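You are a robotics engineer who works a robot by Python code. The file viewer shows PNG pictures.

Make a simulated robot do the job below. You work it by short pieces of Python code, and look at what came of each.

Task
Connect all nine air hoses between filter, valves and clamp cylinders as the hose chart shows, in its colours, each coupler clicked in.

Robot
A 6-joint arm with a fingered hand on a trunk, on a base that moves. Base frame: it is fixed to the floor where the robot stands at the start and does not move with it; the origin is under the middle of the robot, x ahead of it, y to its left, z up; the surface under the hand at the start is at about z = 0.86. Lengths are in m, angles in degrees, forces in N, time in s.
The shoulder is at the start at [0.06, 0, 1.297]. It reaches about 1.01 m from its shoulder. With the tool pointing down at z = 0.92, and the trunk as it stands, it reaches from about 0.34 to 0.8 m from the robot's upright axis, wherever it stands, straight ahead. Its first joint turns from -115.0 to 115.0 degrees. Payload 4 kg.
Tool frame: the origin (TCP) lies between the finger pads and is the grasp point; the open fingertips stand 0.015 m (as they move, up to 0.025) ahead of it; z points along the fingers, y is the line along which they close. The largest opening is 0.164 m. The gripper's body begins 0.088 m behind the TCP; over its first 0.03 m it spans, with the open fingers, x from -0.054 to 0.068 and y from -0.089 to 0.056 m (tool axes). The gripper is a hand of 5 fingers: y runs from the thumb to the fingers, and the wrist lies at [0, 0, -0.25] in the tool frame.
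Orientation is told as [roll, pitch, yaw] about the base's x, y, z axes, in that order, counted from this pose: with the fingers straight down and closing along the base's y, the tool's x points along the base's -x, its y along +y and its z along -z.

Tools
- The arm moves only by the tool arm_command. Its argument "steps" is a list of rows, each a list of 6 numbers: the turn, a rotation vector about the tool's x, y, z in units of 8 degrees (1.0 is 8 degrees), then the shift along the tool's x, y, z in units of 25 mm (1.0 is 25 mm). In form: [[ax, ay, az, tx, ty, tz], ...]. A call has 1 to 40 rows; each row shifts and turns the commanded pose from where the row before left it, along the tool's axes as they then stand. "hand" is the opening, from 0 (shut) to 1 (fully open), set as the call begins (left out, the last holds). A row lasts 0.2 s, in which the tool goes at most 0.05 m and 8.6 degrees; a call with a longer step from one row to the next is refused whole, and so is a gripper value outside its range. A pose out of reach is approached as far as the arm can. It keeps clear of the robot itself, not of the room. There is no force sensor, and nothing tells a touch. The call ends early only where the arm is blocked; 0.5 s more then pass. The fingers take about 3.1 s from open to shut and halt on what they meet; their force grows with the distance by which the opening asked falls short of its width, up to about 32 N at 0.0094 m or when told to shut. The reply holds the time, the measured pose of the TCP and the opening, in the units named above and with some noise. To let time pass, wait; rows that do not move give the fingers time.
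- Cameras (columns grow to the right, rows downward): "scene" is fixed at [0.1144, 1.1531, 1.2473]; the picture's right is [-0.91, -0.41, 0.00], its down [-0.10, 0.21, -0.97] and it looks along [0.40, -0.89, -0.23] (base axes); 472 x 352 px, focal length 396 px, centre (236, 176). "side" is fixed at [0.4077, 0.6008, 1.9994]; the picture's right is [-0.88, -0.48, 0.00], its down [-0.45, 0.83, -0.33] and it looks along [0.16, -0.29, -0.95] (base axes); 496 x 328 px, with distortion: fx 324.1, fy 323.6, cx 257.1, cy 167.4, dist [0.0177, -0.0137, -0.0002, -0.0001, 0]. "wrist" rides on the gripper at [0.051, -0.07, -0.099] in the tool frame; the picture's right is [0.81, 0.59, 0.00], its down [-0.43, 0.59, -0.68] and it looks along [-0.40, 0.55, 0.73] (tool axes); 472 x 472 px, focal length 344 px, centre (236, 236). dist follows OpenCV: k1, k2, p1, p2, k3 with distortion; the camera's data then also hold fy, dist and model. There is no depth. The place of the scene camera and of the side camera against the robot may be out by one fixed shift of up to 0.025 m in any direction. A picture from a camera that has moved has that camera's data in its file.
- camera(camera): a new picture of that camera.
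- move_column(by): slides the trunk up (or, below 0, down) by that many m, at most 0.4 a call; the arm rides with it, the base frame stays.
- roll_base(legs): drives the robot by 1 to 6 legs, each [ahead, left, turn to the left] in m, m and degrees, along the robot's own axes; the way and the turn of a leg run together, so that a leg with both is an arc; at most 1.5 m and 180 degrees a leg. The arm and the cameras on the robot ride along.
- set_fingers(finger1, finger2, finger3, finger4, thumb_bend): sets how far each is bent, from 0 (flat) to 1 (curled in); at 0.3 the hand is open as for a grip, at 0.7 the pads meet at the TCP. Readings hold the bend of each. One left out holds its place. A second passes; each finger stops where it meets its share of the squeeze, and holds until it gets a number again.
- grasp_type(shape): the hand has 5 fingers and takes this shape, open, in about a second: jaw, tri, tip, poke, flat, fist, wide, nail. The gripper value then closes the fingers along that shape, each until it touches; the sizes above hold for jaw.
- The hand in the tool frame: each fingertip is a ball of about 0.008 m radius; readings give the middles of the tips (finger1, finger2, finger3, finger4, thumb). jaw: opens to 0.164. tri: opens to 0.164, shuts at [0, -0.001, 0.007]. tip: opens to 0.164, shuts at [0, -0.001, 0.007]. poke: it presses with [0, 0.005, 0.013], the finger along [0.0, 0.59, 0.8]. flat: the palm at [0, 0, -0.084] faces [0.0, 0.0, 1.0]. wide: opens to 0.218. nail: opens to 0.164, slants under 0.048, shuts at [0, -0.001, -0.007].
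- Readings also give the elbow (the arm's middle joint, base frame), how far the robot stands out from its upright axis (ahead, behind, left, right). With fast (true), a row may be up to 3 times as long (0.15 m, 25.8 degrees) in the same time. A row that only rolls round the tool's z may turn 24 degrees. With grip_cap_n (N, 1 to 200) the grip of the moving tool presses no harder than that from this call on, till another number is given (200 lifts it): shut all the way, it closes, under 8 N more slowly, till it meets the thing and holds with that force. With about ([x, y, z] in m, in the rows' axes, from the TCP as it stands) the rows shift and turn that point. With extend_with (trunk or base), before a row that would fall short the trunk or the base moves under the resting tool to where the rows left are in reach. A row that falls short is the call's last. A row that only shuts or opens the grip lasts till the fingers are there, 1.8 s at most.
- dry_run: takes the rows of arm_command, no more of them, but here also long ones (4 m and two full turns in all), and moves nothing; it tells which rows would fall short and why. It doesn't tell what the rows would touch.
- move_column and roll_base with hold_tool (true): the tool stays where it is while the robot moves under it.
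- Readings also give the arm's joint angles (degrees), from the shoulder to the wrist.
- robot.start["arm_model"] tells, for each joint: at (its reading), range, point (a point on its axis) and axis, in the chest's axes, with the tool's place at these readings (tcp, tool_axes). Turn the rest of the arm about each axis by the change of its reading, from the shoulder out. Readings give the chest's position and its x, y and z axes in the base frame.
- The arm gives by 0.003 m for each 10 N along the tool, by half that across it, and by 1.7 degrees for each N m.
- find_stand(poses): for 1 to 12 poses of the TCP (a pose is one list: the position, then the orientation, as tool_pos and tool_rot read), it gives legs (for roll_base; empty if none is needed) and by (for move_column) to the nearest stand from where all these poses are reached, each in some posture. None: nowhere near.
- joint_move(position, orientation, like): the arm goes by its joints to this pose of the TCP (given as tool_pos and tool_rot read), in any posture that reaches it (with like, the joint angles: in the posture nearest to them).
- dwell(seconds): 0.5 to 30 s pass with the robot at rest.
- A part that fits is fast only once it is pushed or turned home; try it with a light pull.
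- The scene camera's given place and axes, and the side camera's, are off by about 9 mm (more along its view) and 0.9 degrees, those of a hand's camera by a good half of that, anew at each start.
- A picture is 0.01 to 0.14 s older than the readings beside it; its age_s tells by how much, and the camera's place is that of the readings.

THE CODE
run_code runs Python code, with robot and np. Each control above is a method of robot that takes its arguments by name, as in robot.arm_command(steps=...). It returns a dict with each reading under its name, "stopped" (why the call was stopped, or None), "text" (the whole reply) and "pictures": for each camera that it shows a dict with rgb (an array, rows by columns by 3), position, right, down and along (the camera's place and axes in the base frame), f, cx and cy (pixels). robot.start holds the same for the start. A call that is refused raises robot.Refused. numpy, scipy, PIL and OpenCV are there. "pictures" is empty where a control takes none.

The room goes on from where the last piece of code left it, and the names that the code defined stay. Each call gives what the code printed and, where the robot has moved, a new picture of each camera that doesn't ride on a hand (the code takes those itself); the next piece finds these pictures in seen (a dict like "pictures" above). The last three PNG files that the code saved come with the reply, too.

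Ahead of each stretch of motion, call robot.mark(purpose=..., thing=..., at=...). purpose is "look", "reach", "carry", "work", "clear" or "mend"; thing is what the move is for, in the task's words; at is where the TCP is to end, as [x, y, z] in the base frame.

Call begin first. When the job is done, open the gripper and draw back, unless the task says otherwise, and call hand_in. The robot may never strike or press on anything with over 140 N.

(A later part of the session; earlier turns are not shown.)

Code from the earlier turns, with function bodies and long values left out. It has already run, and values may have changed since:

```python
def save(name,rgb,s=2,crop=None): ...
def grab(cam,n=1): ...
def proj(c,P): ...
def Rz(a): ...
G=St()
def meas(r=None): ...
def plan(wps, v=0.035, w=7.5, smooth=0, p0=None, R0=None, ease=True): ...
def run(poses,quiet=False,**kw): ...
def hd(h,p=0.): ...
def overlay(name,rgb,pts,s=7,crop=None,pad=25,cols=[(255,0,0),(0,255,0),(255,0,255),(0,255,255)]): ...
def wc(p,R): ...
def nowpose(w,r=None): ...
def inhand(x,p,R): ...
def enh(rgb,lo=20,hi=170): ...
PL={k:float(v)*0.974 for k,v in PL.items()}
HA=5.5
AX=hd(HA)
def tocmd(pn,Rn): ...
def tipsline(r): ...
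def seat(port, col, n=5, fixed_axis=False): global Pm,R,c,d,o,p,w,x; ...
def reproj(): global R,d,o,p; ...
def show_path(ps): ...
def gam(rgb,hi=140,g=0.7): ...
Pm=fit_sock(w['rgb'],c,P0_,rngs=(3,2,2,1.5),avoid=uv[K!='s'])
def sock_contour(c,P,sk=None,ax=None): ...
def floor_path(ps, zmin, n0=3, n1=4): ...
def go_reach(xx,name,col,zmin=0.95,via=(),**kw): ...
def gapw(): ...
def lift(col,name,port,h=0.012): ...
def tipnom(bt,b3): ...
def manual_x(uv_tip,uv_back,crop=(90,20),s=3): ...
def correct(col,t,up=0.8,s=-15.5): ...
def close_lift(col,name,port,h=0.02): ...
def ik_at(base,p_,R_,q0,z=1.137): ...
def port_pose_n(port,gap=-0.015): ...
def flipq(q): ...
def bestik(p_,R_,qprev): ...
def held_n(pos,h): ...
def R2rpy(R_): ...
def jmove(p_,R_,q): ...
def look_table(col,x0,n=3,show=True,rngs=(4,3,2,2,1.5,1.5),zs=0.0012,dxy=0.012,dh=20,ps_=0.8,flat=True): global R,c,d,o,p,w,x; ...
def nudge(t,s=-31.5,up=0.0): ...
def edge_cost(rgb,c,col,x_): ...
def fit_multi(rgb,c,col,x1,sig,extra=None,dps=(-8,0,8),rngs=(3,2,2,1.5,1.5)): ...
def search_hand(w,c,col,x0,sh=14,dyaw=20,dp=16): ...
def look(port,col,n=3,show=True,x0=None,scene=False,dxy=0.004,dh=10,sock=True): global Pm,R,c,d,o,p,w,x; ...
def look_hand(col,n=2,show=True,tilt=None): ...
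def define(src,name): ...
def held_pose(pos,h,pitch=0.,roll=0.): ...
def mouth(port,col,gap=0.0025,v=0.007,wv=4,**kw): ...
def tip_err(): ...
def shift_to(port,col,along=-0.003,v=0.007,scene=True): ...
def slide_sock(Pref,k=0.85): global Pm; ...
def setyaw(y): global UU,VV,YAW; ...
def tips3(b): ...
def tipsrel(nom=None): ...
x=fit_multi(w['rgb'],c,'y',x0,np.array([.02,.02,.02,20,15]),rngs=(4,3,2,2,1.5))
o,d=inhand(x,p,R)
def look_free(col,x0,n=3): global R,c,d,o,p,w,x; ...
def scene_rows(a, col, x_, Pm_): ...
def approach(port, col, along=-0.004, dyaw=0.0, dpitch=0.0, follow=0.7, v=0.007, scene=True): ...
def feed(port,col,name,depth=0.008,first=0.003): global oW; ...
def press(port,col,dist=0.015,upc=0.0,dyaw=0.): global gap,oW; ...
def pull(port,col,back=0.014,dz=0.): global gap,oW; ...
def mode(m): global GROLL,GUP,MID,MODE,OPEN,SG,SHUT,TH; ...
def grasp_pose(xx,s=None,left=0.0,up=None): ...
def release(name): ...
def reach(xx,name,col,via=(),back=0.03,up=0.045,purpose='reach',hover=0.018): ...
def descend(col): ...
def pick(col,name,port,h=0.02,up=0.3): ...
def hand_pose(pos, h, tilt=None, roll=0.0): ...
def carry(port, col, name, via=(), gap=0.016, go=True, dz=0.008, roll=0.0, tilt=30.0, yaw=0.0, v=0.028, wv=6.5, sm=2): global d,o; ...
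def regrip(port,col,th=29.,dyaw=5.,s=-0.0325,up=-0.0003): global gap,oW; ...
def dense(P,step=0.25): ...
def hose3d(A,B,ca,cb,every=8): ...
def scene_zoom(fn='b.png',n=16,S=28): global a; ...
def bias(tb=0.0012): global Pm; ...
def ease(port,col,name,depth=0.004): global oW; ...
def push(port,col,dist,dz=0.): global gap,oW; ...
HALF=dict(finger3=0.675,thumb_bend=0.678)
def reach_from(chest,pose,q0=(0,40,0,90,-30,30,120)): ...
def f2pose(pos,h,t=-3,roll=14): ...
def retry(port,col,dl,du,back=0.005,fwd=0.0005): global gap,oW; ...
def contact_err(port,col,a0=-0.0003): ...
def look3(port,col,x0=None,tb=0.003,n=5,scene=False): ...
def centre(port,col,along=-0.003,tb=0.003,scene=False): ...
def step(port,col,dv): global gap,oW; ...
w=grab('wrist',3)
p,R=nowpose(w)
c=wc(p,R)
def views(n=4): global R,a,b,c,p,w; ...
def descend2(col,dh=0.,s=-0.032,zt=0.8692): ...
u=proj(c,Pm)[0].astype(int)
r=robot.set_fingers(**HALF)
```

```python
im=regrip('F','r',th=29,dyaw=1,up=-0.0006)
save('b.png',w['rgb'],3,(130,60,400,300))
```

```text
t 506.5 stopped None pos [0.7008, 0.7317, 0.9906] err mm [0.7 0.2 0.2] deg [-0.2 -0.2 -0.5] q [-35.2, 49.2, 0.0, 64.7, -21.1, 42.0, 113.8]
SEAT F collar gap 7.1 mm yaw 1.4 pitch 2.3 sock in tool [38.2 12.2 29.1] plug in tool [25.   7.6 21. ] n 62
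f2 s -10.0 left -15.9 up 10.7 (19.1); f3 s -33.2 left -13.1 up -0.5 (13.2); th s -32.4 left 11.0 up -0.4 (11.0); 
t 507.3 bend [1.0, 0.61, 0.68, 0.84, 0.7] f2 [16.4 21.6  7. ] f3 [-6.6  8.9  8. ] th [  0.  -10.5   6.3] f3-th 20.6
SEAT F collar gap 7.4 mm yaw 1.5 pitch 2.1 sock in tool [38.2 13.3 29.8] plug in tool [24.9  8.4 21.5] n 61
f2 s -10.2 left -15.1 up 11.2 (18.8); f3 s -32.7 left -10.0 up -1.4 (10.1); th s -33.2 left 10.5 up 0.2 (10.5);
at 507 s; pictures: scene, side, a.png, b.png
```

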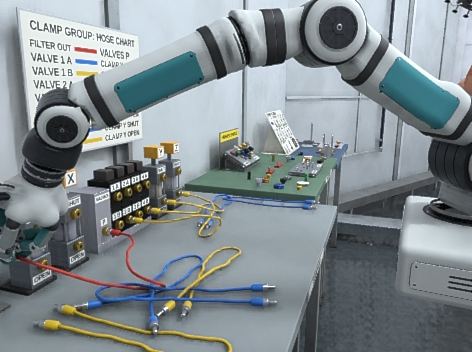

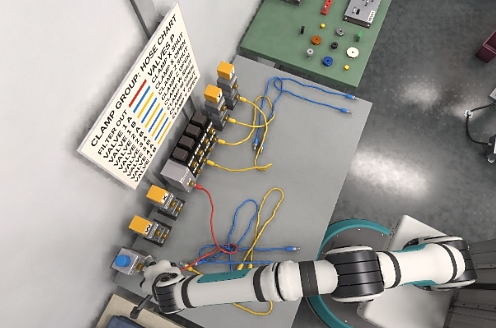

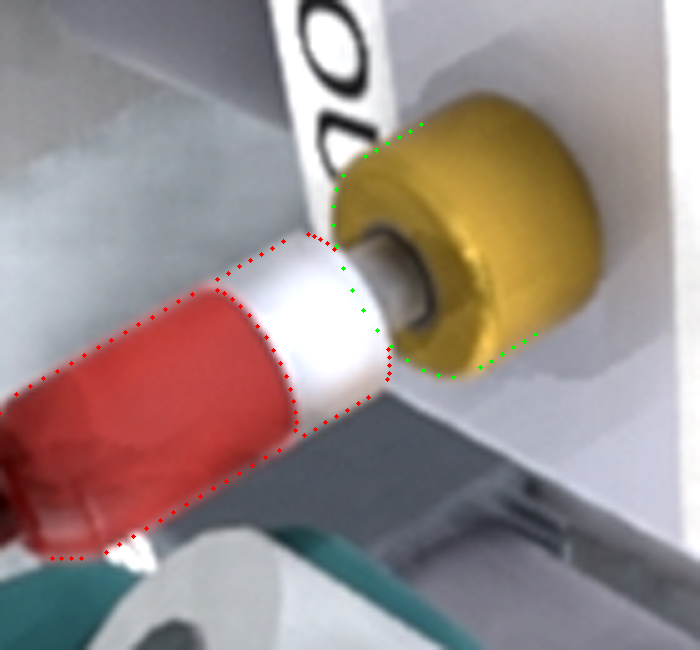

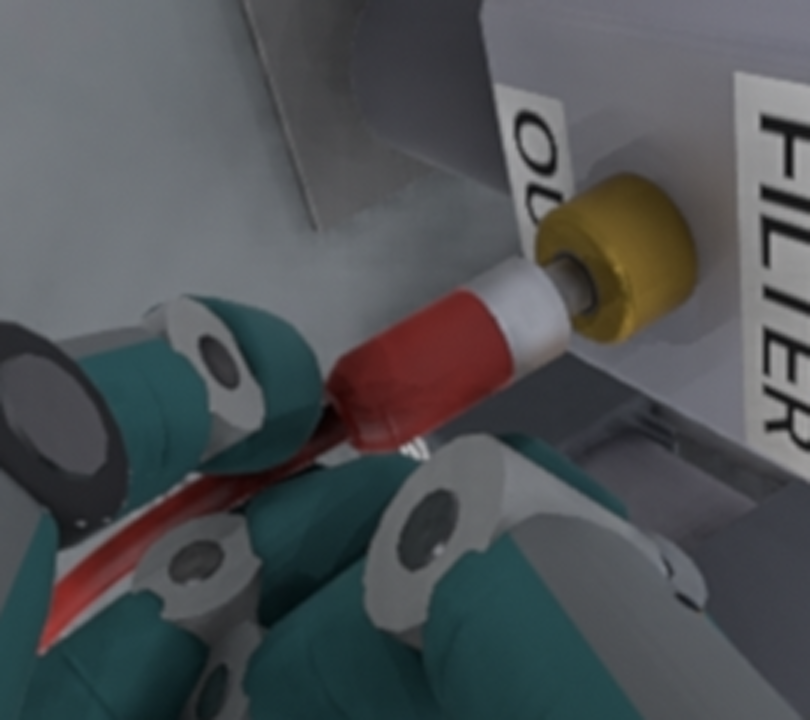

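```python
im=press('F','r',dist=0.0195,upc=0.0)
print('lag',(G.p-meas()[0])@AX)
```

```text
t 509.4 stopped None pos [0.7124, 0.7364, 0.9853] err mm [-7.1  3.  -5.1] deg [-0.4  0.4  0.2] q [-34.6, 52.4, 0.0, 59.5, -19.1, 44.1, 110.8]
t 509.4 bend [1.0, 0.61, 0.68, 0.84, 0.71] f2 [16.4 21.6  7. ] f3 [-7.5  8.5  7. ] th [ 0.  -5.1  2.6] f3-th 16.1
SEAT F collar gap 4.3 mm yaw 3.9 pitch -1.4 sock in tool [29.5 14.5 19.5] plug in tool [18.6 11.3 12.4] n 32
f2 s -2.2 left -10.4 up 5.2 (11.6); f3 s -25.1 left -4.3 up -8.2 (9.2); th s -24.1 left 11.0 up -2.9 (11.3); 
lag 0.006820206146686745
at 509 s; pictures: scene, side, a.png
```

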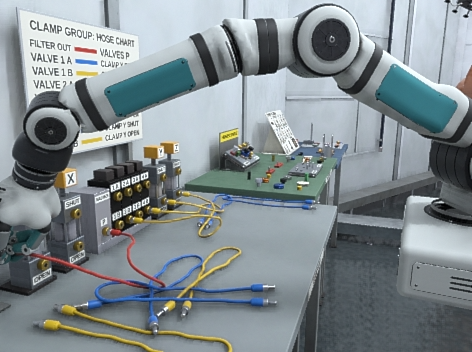

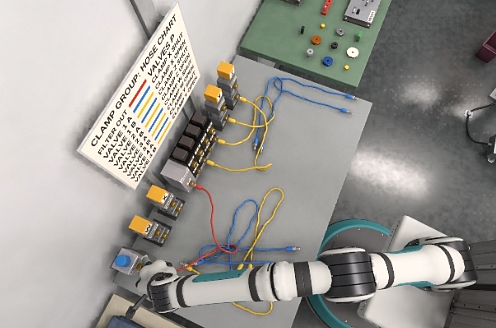

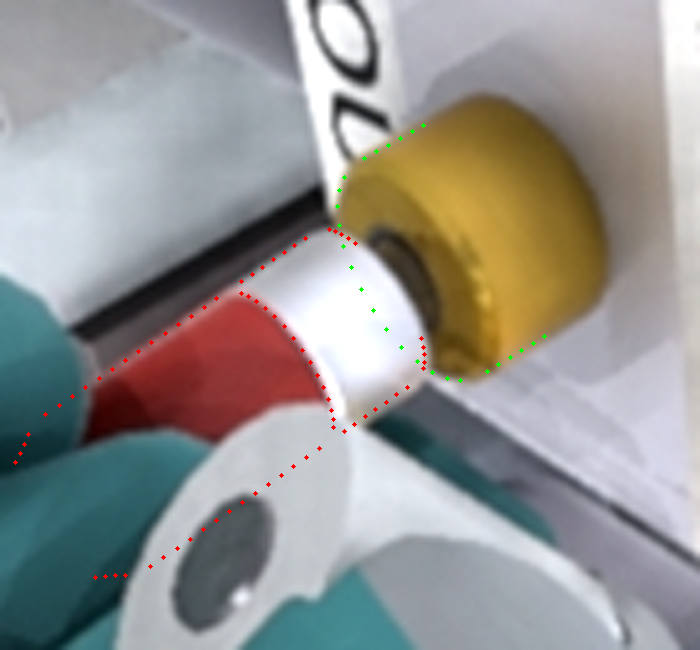

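```python
w=grab('wrist',4); p,R=nowpose(w); c=wc(p,R)
tp=np.array(G.last['fingertips']); W_=p+tp@R.T
overlay('b.png',enh(w['rgb'],5,200),[proj(c,W_[[1,2,4]])],s=4,crop=(110,70,370,290))
print(tp*1e3, G.last['bend'])
```

```text
b.png crop (110, 70, 370, 290) s 4
[[-19.3   6.4 -47.3]
 [ 16.4  21.6   7. ]
 [ -7.5   8.5   7. ]
 [ 12.2   3.9 -16.5]
 [  0.   -5.1   2.6]] [1.0, 0.61, 0.68, 0.84, 0.71]
at 509 s; pictures: b.png
```

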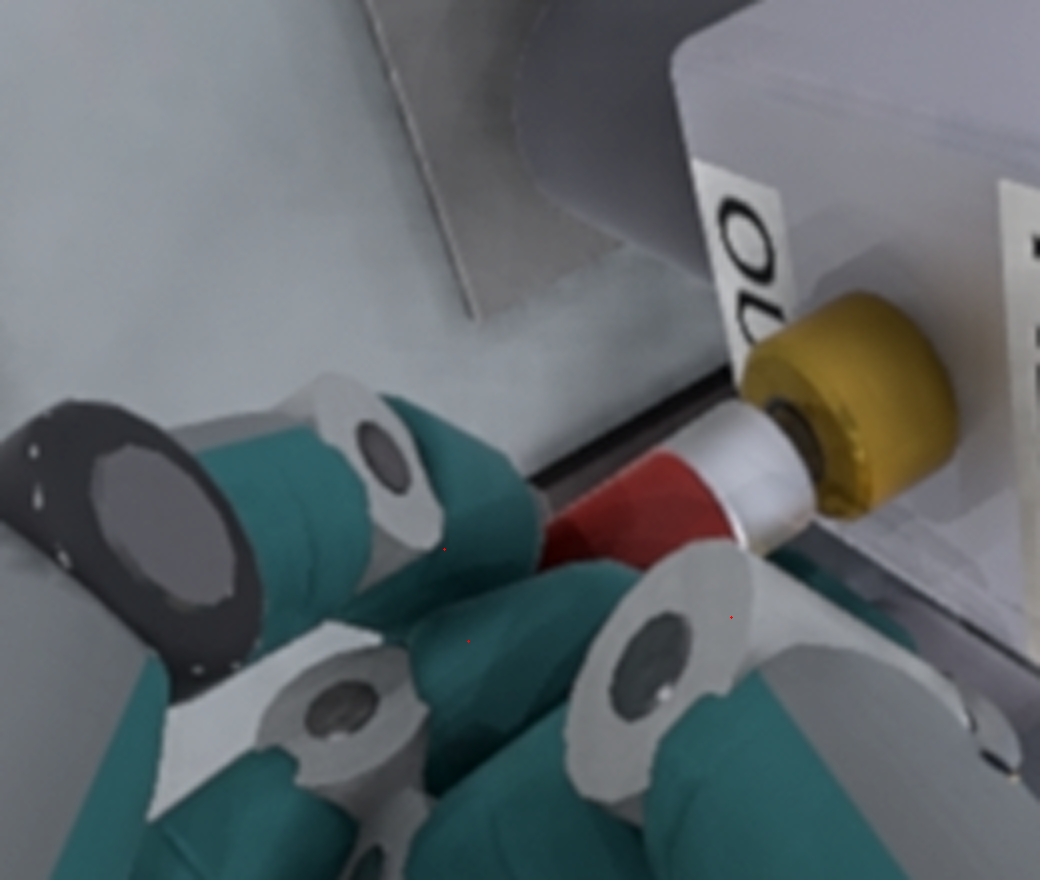

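```python
robot.mark(purpose='mend',thing='red hose coupler in FILTER OUT',at=[float(v) for v in G.p-AX*0.014])
oW=(p+R@o,R@d)
r=run(plan([(G.p-AX*0.0135+[0,0,-0.001],G.R)],v=0.004)); tipsline(r)
reproj(); gap,im=seat('F','r')
save('b.png',enh(w['rgb'],5,200),4,(110,70,370,290))
```

```text
t 510.7 stopped None pos [0.7086, 0.7336, 0.9859] err mm [ 2.5  1.5 -3.5] deg [-0.3  0.1  0.1] q [-34.9, 50.5, 0.0, 62.8, -20.1, 42.3, 112.2]
t 510.7 bend [1.0, 0.62, 0.7, 0.84, 0.73] f2 [11.8 22.9  5.1] f3 [-3.6  7.   7.1] th [-0.2 -5.3  4.3] f3-th 13.1
SEAT F collar gap 6.0 mm yaw 2.2 pitch -3.1 sock in tool [34.  13.3 21.9] plug in tool [23.4  8.5 11.8] n 44
f2 s -9.4 left -17.1 up 2.2 (17.2); f3 s -24.7 left -6.5 up -9.9 (11.8); th s -26.5 left 6.3 up -7.8 (10.0);
at 511 s; pictures: scene, side, a.png, b.png
```

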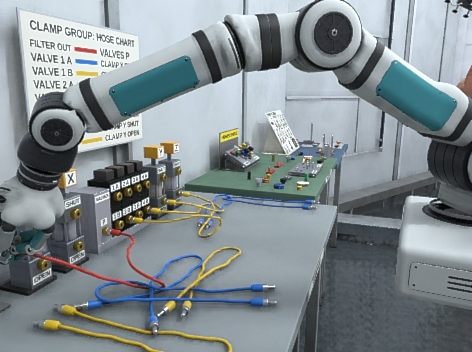

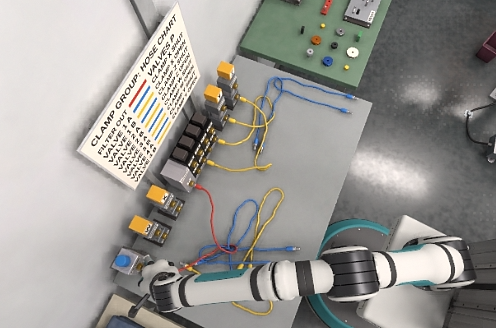

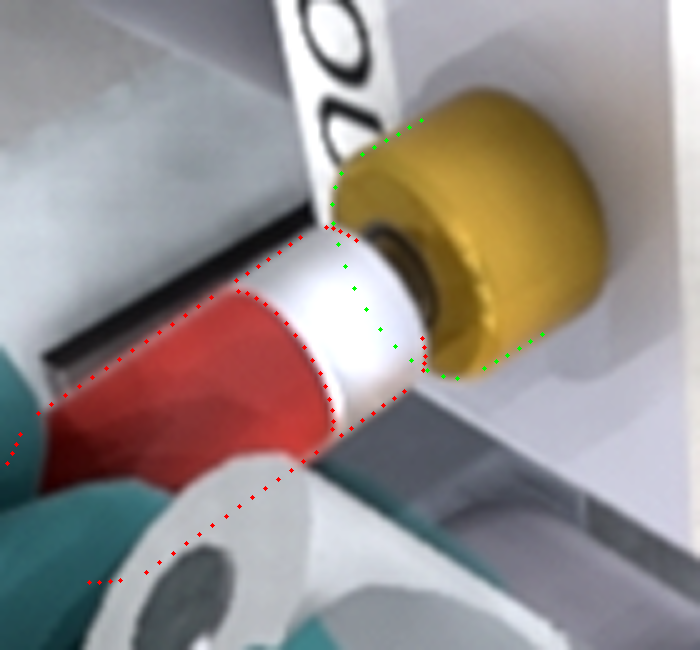

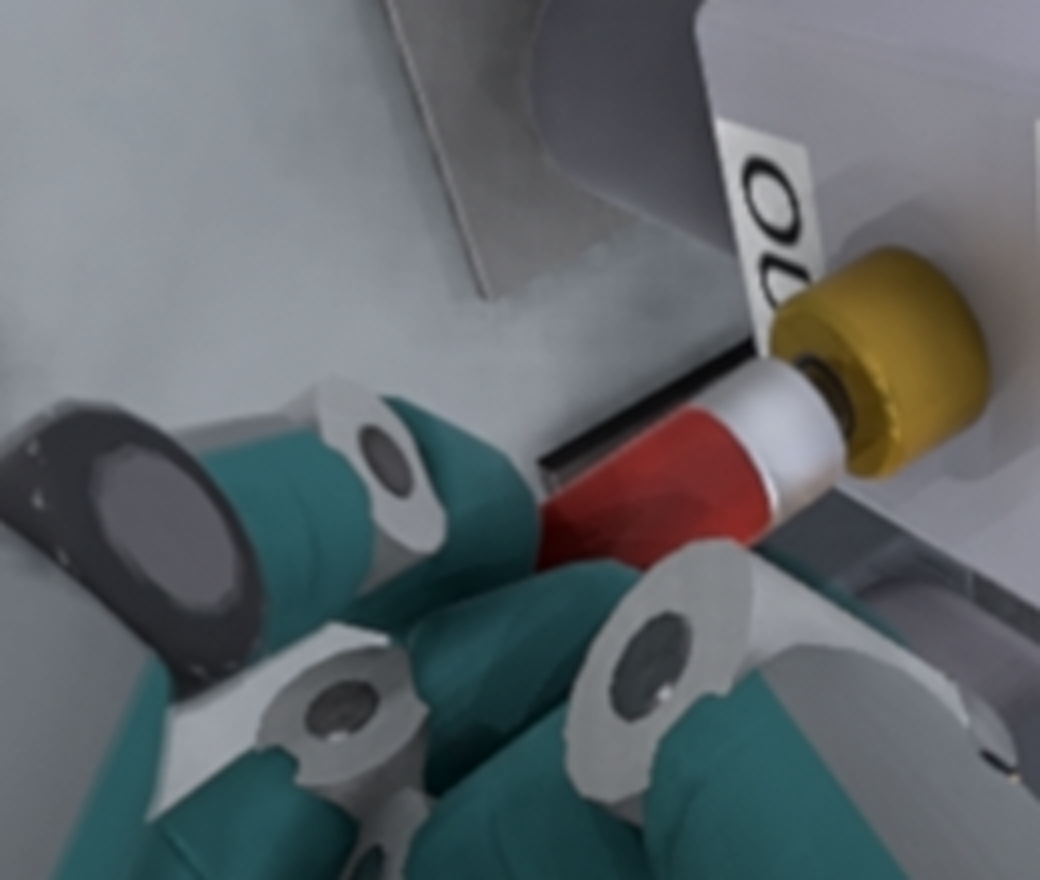

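```python
r=robot.set_fingers(finger3=0.668,thumb_bend=0.672); G.last=r; tipsline(r)
oW=(p+R@o,R@d); reproj(); gap,im=seat('F','r'); print('err',((p-G.p)*1e3).round(1))
save('b.png',enh(w['rgb'],5,200),4,(110,70,370,290))
```

```text
t 514.5 bend [1.0, 0.61, 0.66, 0.84, 0.68] f2 [14.7 21.9  7.4] f3 [-9.2 12.9  6.1] th [ -0.2 -13.    6.1] f3-th 27.4
SEAT F collar gap 5.5 mm yaw 1.4 pitch -0.0 sock in tool [33.1 11.2 25.1] plug in tool [21.9  7.  16.7] n 57
f2 s -6.6 left -16.4 up 7.1 (17.9); f3 s -29.5 left -15.2 up -4.3 (15.7); th s -28.9 left 12.3 up -4.0 (12.9); 
err [ 2.8  0.5 -0.5]
at 515 s; pictures: scene, side, a.png, b.png
```

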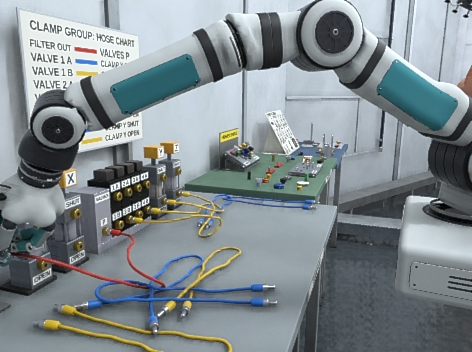

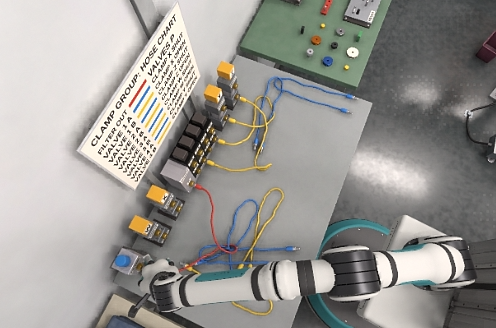

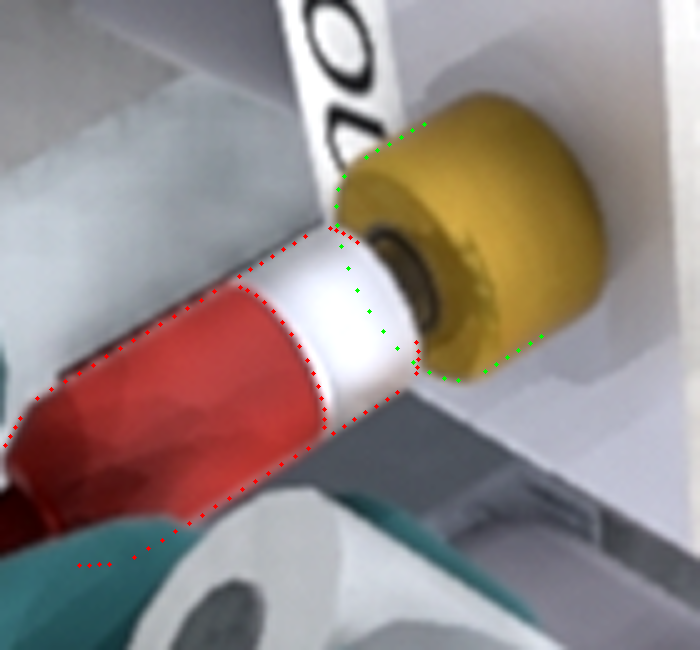

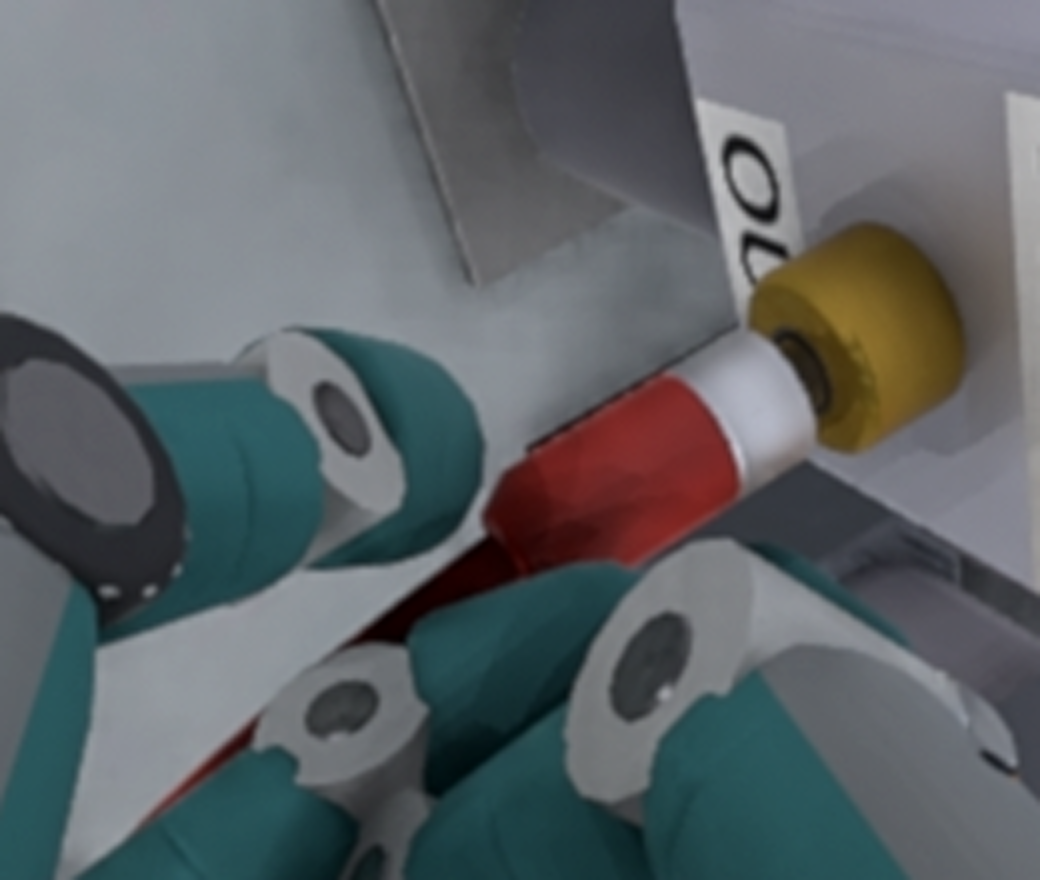

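```python
for i,(gp,gR,tp_,tr_,ft) in enumerate(G.log):
    e=Rz(HA).T@(np.array(tp_)-gp)*1e3
    if e[0]<-4.5:
        gp0,_,tp0,_,ft0=G.log[i-1]
        print(i,np.round(tp_,3),'cmd step',(Rz(HA).T@(gp-gp0)*1e3).round(1),'meas step',(Rz(HA).T@(np.array(tp_)-tp0)*1e3).round(1),'err',e.round(1),'rot',np.round(tr_,0),'f3',(np.array(ft[2])*1e3).round(1),'th',(np.array(ft[4])*1e3).round(1))
```

```text
28 [0.757 0.24  0.917] cmd step [5.  0.  1.2] meas step [3.1 0.2 2.4] err [-5.3  0.3 -1.9] rot [  10.   28. -154.] f3 [-8.3  5.4  6.4] th [ -0.2 -10.8   6.2]
29 [0.759 0.244 0.916] cmd step [5.  0.  0.8] meas step [ 2.1  2.8 -0.3] err [-8.3  3.1 -3. ] rot [  10.   28. -154.] f3 [-7.1  9.8  8.3] th [-0.3 -5.   4.1]
41 [0.771 0.146 0.916] cmd step [20.  0.  2.] meas step [9.9 1.2 0.7] err [-8.6 -0.1 -4. ] rot [  10.   28. -154.] f3 [-5.6  6.   6.7] th [  0.  -11.2   5.2]
85 [0.776 0.048 0.917] cmd step [13.4  0.2  0. ] meas step [ 8.  -0.4 -1.5] err [-8.4 -0.2 -1.3] rot [  11.   33. -147.] f3 [-4.3  5.9  5. ] th [ -0.6 -10.    7.4]
97 [0.753 0.332 0.917] cmd step [19.5  0.   0.8] meas step [12.2  0.9 -0.8] err [-6.3  1.6 -1.1] rot [  10.   27. -149.] f3 [-8.   5.6  6.8] th [  0.  -12.3   9.6]
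104 [0.723 0.426 0.917] cmd step [17.  -0.2  0.3] meas step [ 8.1 -0.1 -0.8] err [-10.6   1.2  -1.1] rot [  13.   34. -160.] f3 [-2.9  8.2  5.8] th [-0.5 -8.7  5.7]
110 [0.743 0.428 0.916] cmd step [19.5  0.  -0.3] meas step [13.1  2.8  1.6] err [-7.2  3.3 -0.4] rot [  10.   27. -152.] f3 [-8.1  8.1  6.6] th [-0.3 -9.4  7.9]
159 [0.712 0.736 0.985] cmd step [19.5 -0.   0. ] meas step [12.   3.6 -5.3] err [-6.8  3.7 -5.1] rot [  10.   27. -153.] f3 [-7.5  8.5  7. ] th [ 0.  -5.1  2.6]
at 515 s; pictures: none, as the robot has not moved
```

```python
robot.mark(purpose='work',thing='red hose coupler into FILTER OUT',at=[float(v) for v in G.p+AX*0.012])
p_true=p.copy()
# the arm stands 2.8 mm ahead of its aim only while it touches the sleeve: use the usual offset instead
p=G.p+np.array([0.001,0.0003,-0.0003]); x[:3]+=0; 
o,d=inhand(x,p_true,R); oW=(p_true+R@o,R@d)
dd=hd(*x[3:]); Mn=x[:3]-0.0325*(dd+AX)/2+[0,0,0.0008]; pn,Rn=tocmd(*hand_pose(Mn,HA+1,29))
print((Rz(HA).T@(pn-G.p)*1e3).round(1))
r=run(plan([(pn,Rn)],v=0.005,w=5,smooth=0.5)); reproj(); gap,im=seat('F','r')
save('b.png',enh(w['rgb'],5,200),4,(110,70,370,290))
```

```text
[-3.1  0.2  4.8]
t 515.3 stopped None pos [0.7055, 0.7322, 0.9926] err mm [ 2.5  0.2 -1.6] deg [-0.  -0.  -0.2] q [-34.9, 49.6, 0.0, 63.4, -19.9, 42.7, 112.6]
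SEAT F collar gap 5.1 mm yaw 2.1 pitch 0.8 sock in tool [33.8 11.4 30.5] plug in tool [22.5  7.7 22.9] n 63
f2 s -10.4 left -15.7 up 12.2 (19.9); f3 s -33.4 left -14.0 up 1.3 (14.0); th s -32.1 left 14.2 up 0.4 (14.2);
at 515 s; pictures: scene, side, a.png, b.png
```

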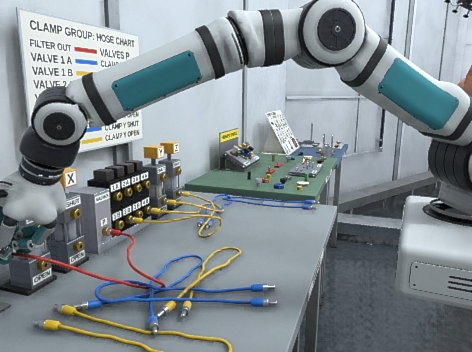

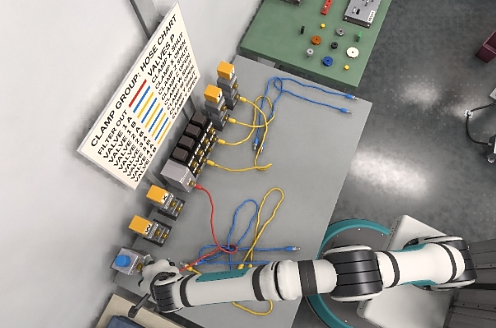

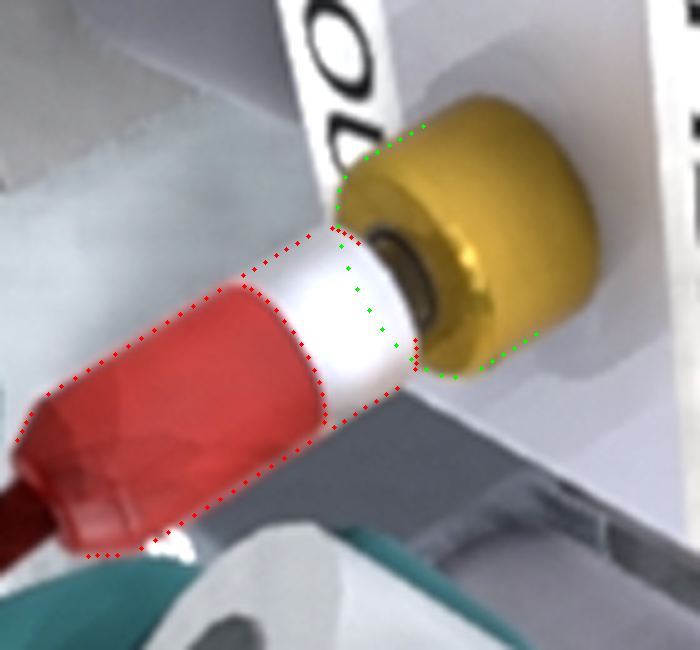

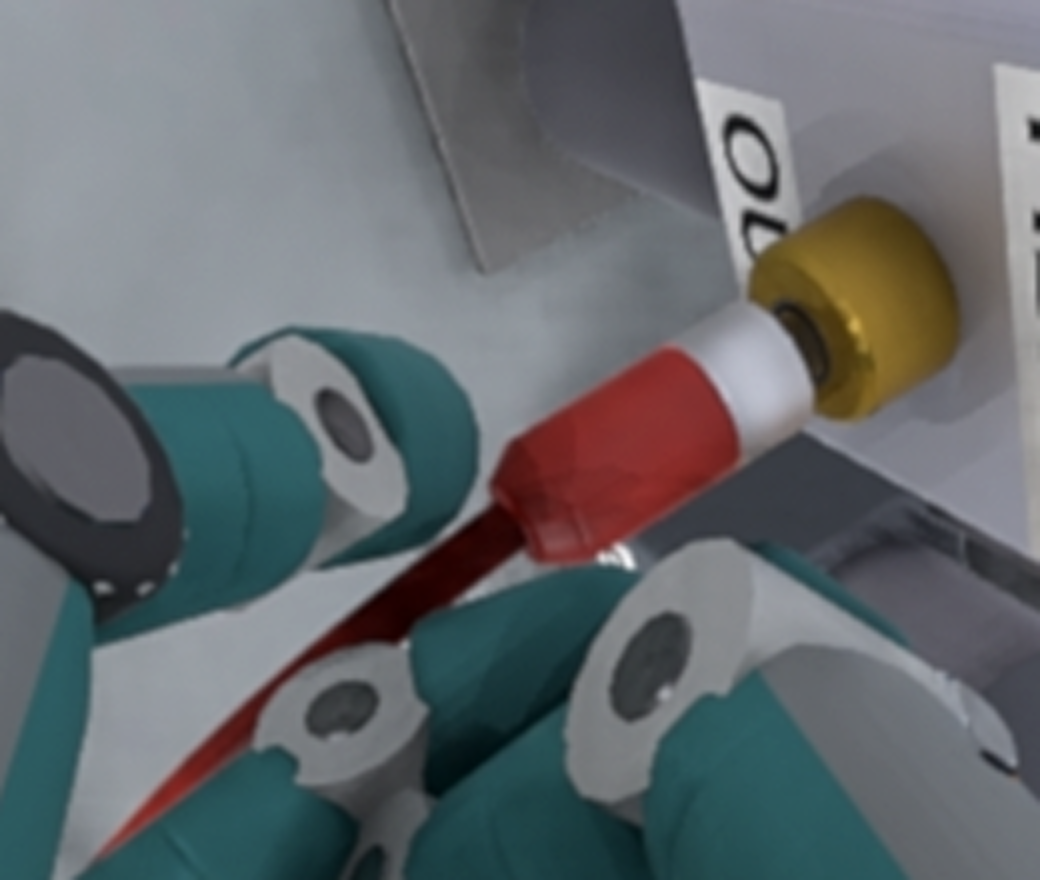

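```python
r=robot.set_fingers(finger3=0.71,thumb_bend=0.70); G.last=r; tipsline(r)
gap,im=seat('F','r',n=3)
r=run(plan([(G.p+AX*0.010+[0,0,0.0008],G.R)],v=0.003,smooth=0.3)); tipsline(r)
oW=(Pm-AX*(PL['s_col']+0.004),AX); reproj(); gap,im=seat('F','r')
save('b.png',enh(w['rgb'],5,200),4,(110,70,370,290))
```

```text
t 516.3 bend [1.0, 0.61, 0.69, 0.84, 0.7] f2 [14.7 21.9  7.4] f3 [-6.7  8.1  7.2] th [ -0.6 -10.8   7.5] f3-th 19.9
SEAT F collar gap 5.3 mm yaw 1.4 pitch 1.1 sock in tool [34.  11.9 30.7] plug in tool [22.6  7.8 23. ] n 62
f2 s -10.2 left -15.7 up 12.4 (20.0); f3 s -32.0 left -8.9 up 1.1 (9.0); th s -31.7 left 10.9 up 0.8 (10.9); 
t 517.6 stopped None pos [0.7112, 0.7334, 0.9929] err mm [-1.7  0.4 -2.1] deg [-0.1  0.5 -0.2] q [-34.6, 51.2, 0.0, 60.5, -18.8, 44.3, 111.2]
t 517.6 bend [1.0, 0.61, 0.69, 0.84, 0.7] f2 [14.7 21.9  7.4] f3 [-7.8  7.1  7.4] th [ -0.5 -10.4   6.8] f3-th 19.0
SEAT F collar gap 5.5 mm yaw 1.0 pitch 0.2 sock in tool [29.7 11.2 27.8] plug in tool [18.3  7.  19.7] n 49
f2 s -4.8 left -15.3 up 11.4 (19.1); f3 s -27.7 left -8.1 up -0.9 (8.2); th s -26.6 left 10.8 up 0.4 (10.8);
at 518 s; pictures: scene, side, a.png, b.png
```

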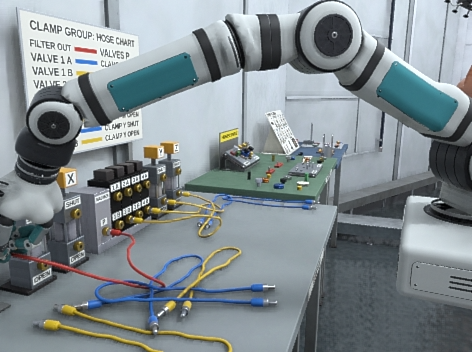

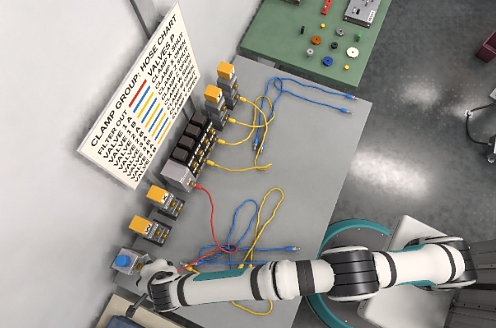

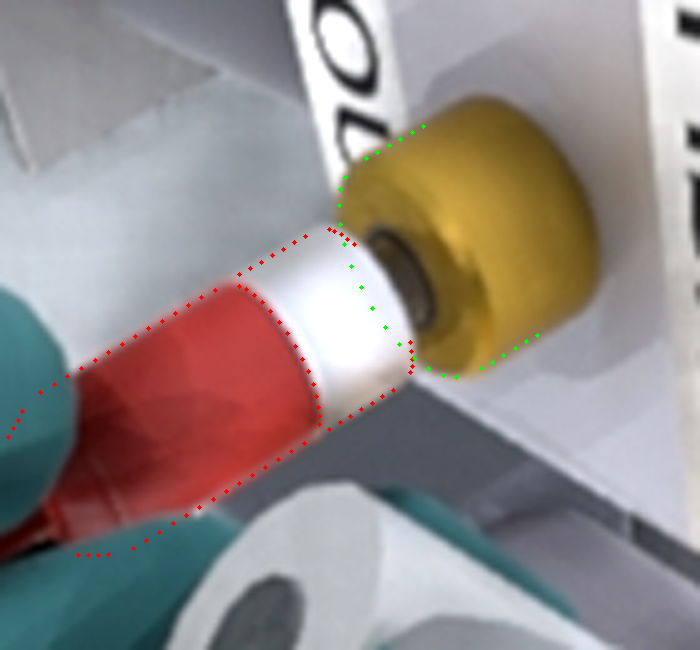

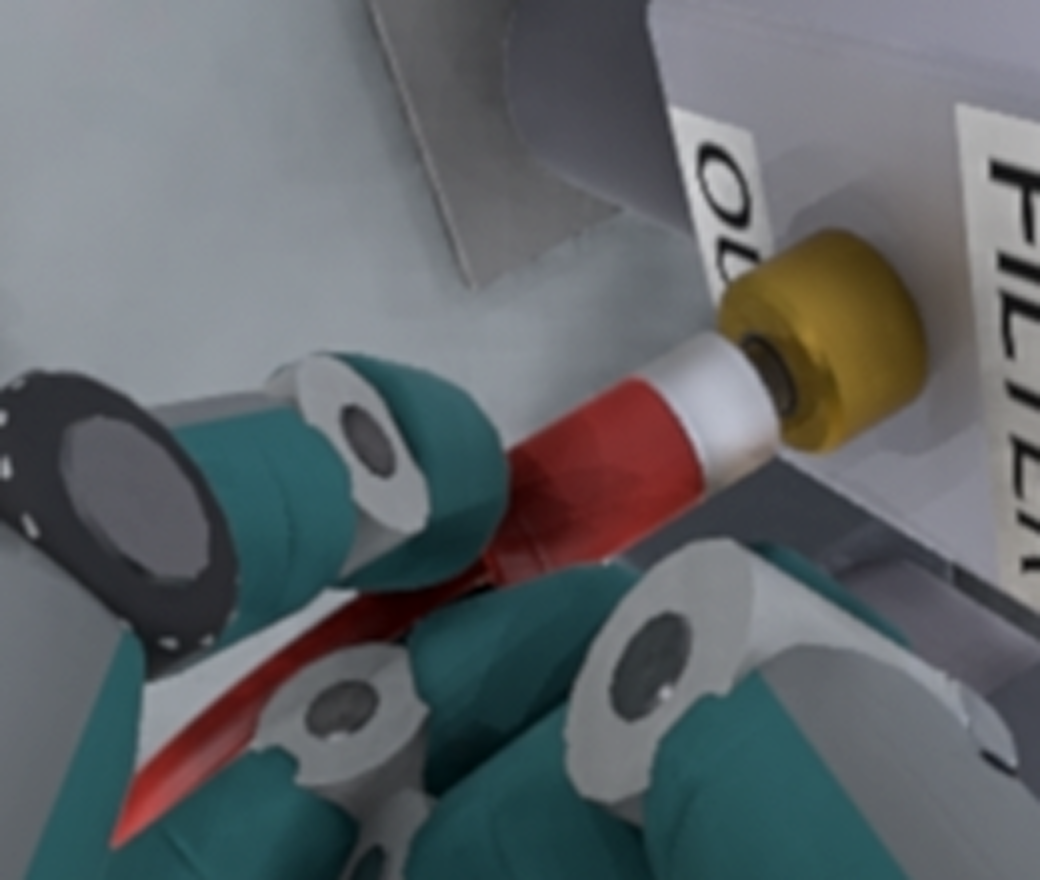

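```python
r=run(plan([(G.p+AX*0.0105+[0,0,0.0022],G.R)],v=0.003,smooth=0.3)); tipsline(r)
oW=(Pm-AX*(PL['s_col']+0.002),AX); reproj(); gap,im=seat('F','r'); print('lag',(G.p-meas()[0])@AX)
save('b.png',enh(w['rgb'],5,200),4,(110,70,370,290))
```

```text
t 518.9 stopped None pos [0.7194, 0.733, 0.9946] err mm [-4.  -1.  -2.6] deg [-0.2  0.7 -0.2] q [-34.2, 53.0, 0.0, 57.1, -17.9, 46.0, 109.8]
t 518.9 bend [1.0, 0.61, 0.7, 0.84, 0.7] f2 [14.7 21.9  7.4] f3 [-7.5  4.3  5.7] th [  0.5 -14.1   8.3] f3-th 20.2
SEAT F collar gap 0.6 mm yaw -0.0 pitch 0.1 sock in tool [21.4  7.  25.2] plug in tool [14.3  3.8 19.3] n 49
f2 s -0.1 left -17.1 up 13.3 (21.7); f3 s -24.4 left -7.6 up 2.3 (7.9); th s -21.8 left 12.4 up 0.9 (12.5); 
lag 0.004076802875591961
at 519 s; pictures: scene, side, a.png, b.png
```

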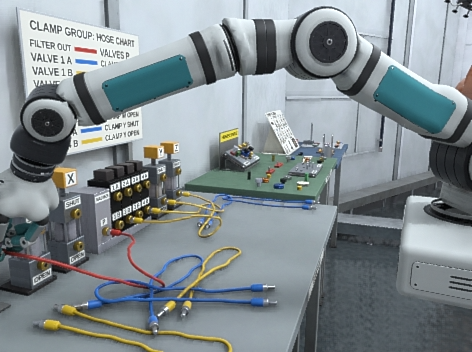

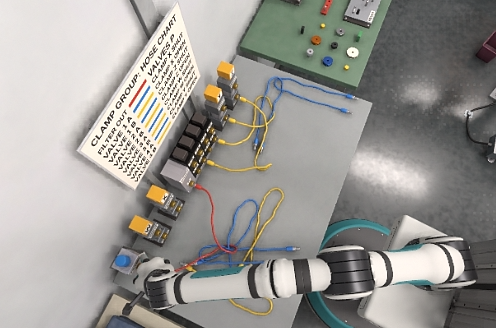

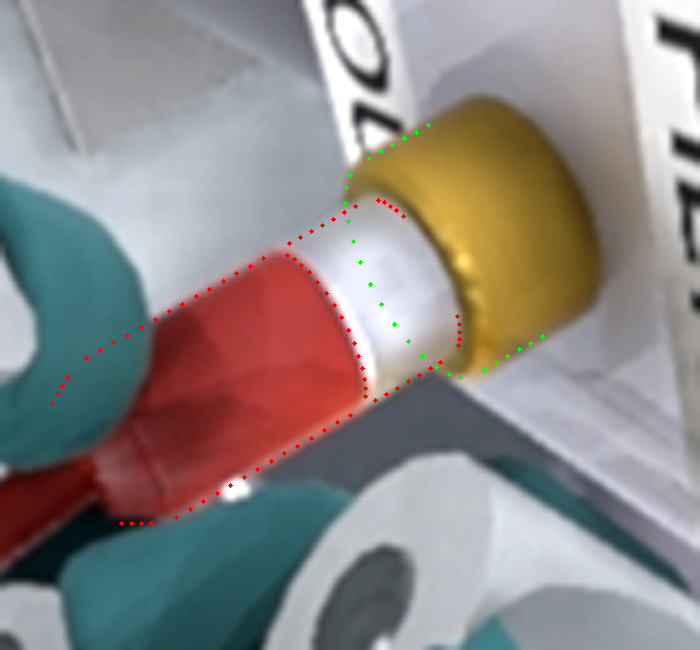

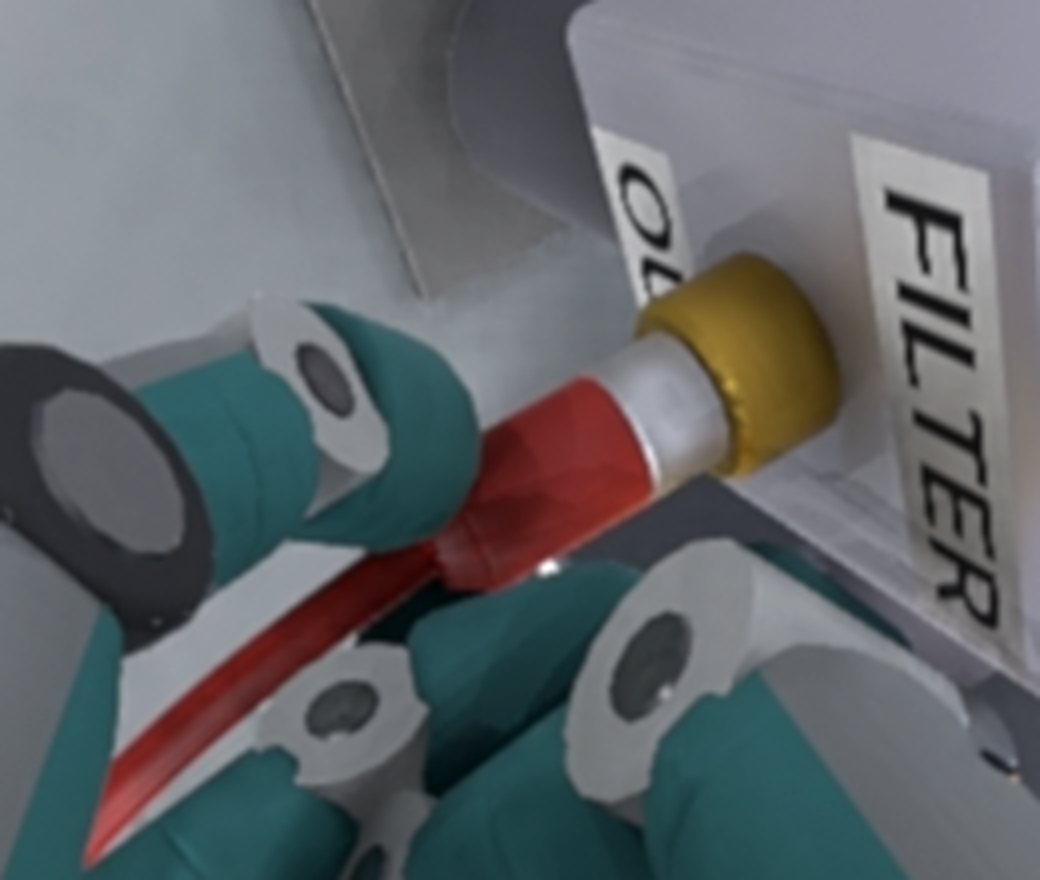

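```python
im=pull('F','r',back=0.014,dz=-0.002); print('lag',(G.p-meas()[0])@AX)
```

```text
t 520.1 stopped None pos [0.711, 0.7318, 0.9965] err mm [ 1.5 -0.8  1.3] deg [ 0.2 -0.  -0.3] q [-34.6, 50.5, 0.0, 61.2, -19.1, 43.8, 111.7]
t 520.1 bend [1.0, 0.61, 0.73, 0.84, 0.7] f2 [14.7 21.9  7.4] f3 [8.  7.1 2.4] th [ 0.2 -4.6  2.2] f3-th 14.1
SEAT F collar gap 1.1 mm yaw 0.0 pitch 1.4 sock in tool [27.4  8.2 29.1] plug in tool [19.6  4.8 23.4] n 50
f2 s -6.7 left -17.8 up 14.5 (23.0); f3 s -18.8 left -6.0 up 13.8 (15.1); th s -28.8 left 2.7 up 8.9 (9.3); 
lag -0.0014468541550993832
at 520 s; pictures: scene, side, a.png
```

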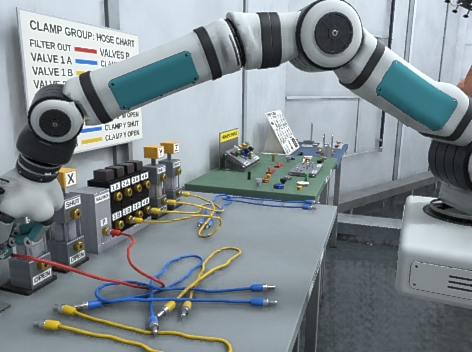

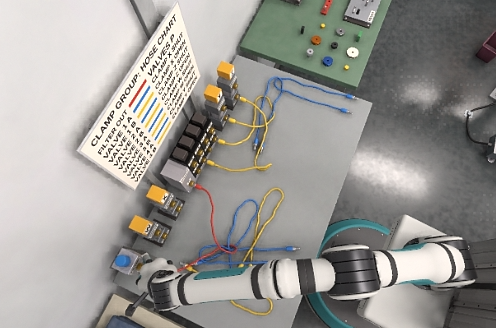

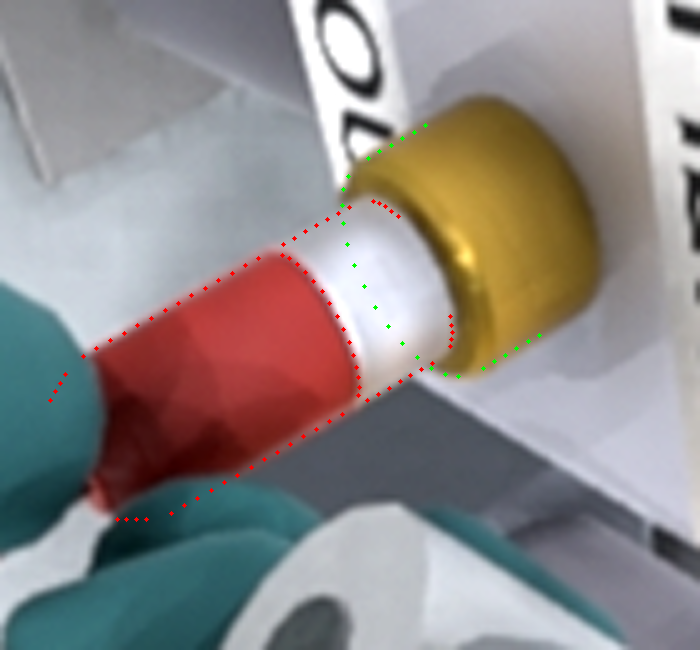

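```python
release('red hose coupler at FILTER OUT')
oW=(p+R@o,R@d); reproj(); gap,im=seat('F','r')
a=grab('scene',6); save('b.png',a['rgb'],5,(0,190,300,352)); b=grab('side',6); save('c.png',b['rgb'],7,(150,170,310,300))
```

```text
t 521.5 bend [1.0, 0.61, 0.66, 0.84, 0.68] f2 [14.7 21.9  7.4] f3 [-10.1  13.5   7.7] th [  0.7 -10.    1. ] f3-th 26.7
SEAT F collar gap 1.3 mm yaw -0.1 pitch 1.1 sock in tool [27.6 10.4 29.4] plug in tool [19.7  7.  23.5] n 61
f2 s -7.4 left -15.8 up 14.2 (21.3); f3 s -30.4 left -15.8 up 1.7 (15.9); th s -31.3 left 9.9 up 9.0 (13.4);
at 522 s; pictures: scene, side, a.png, b.png, c.png
```

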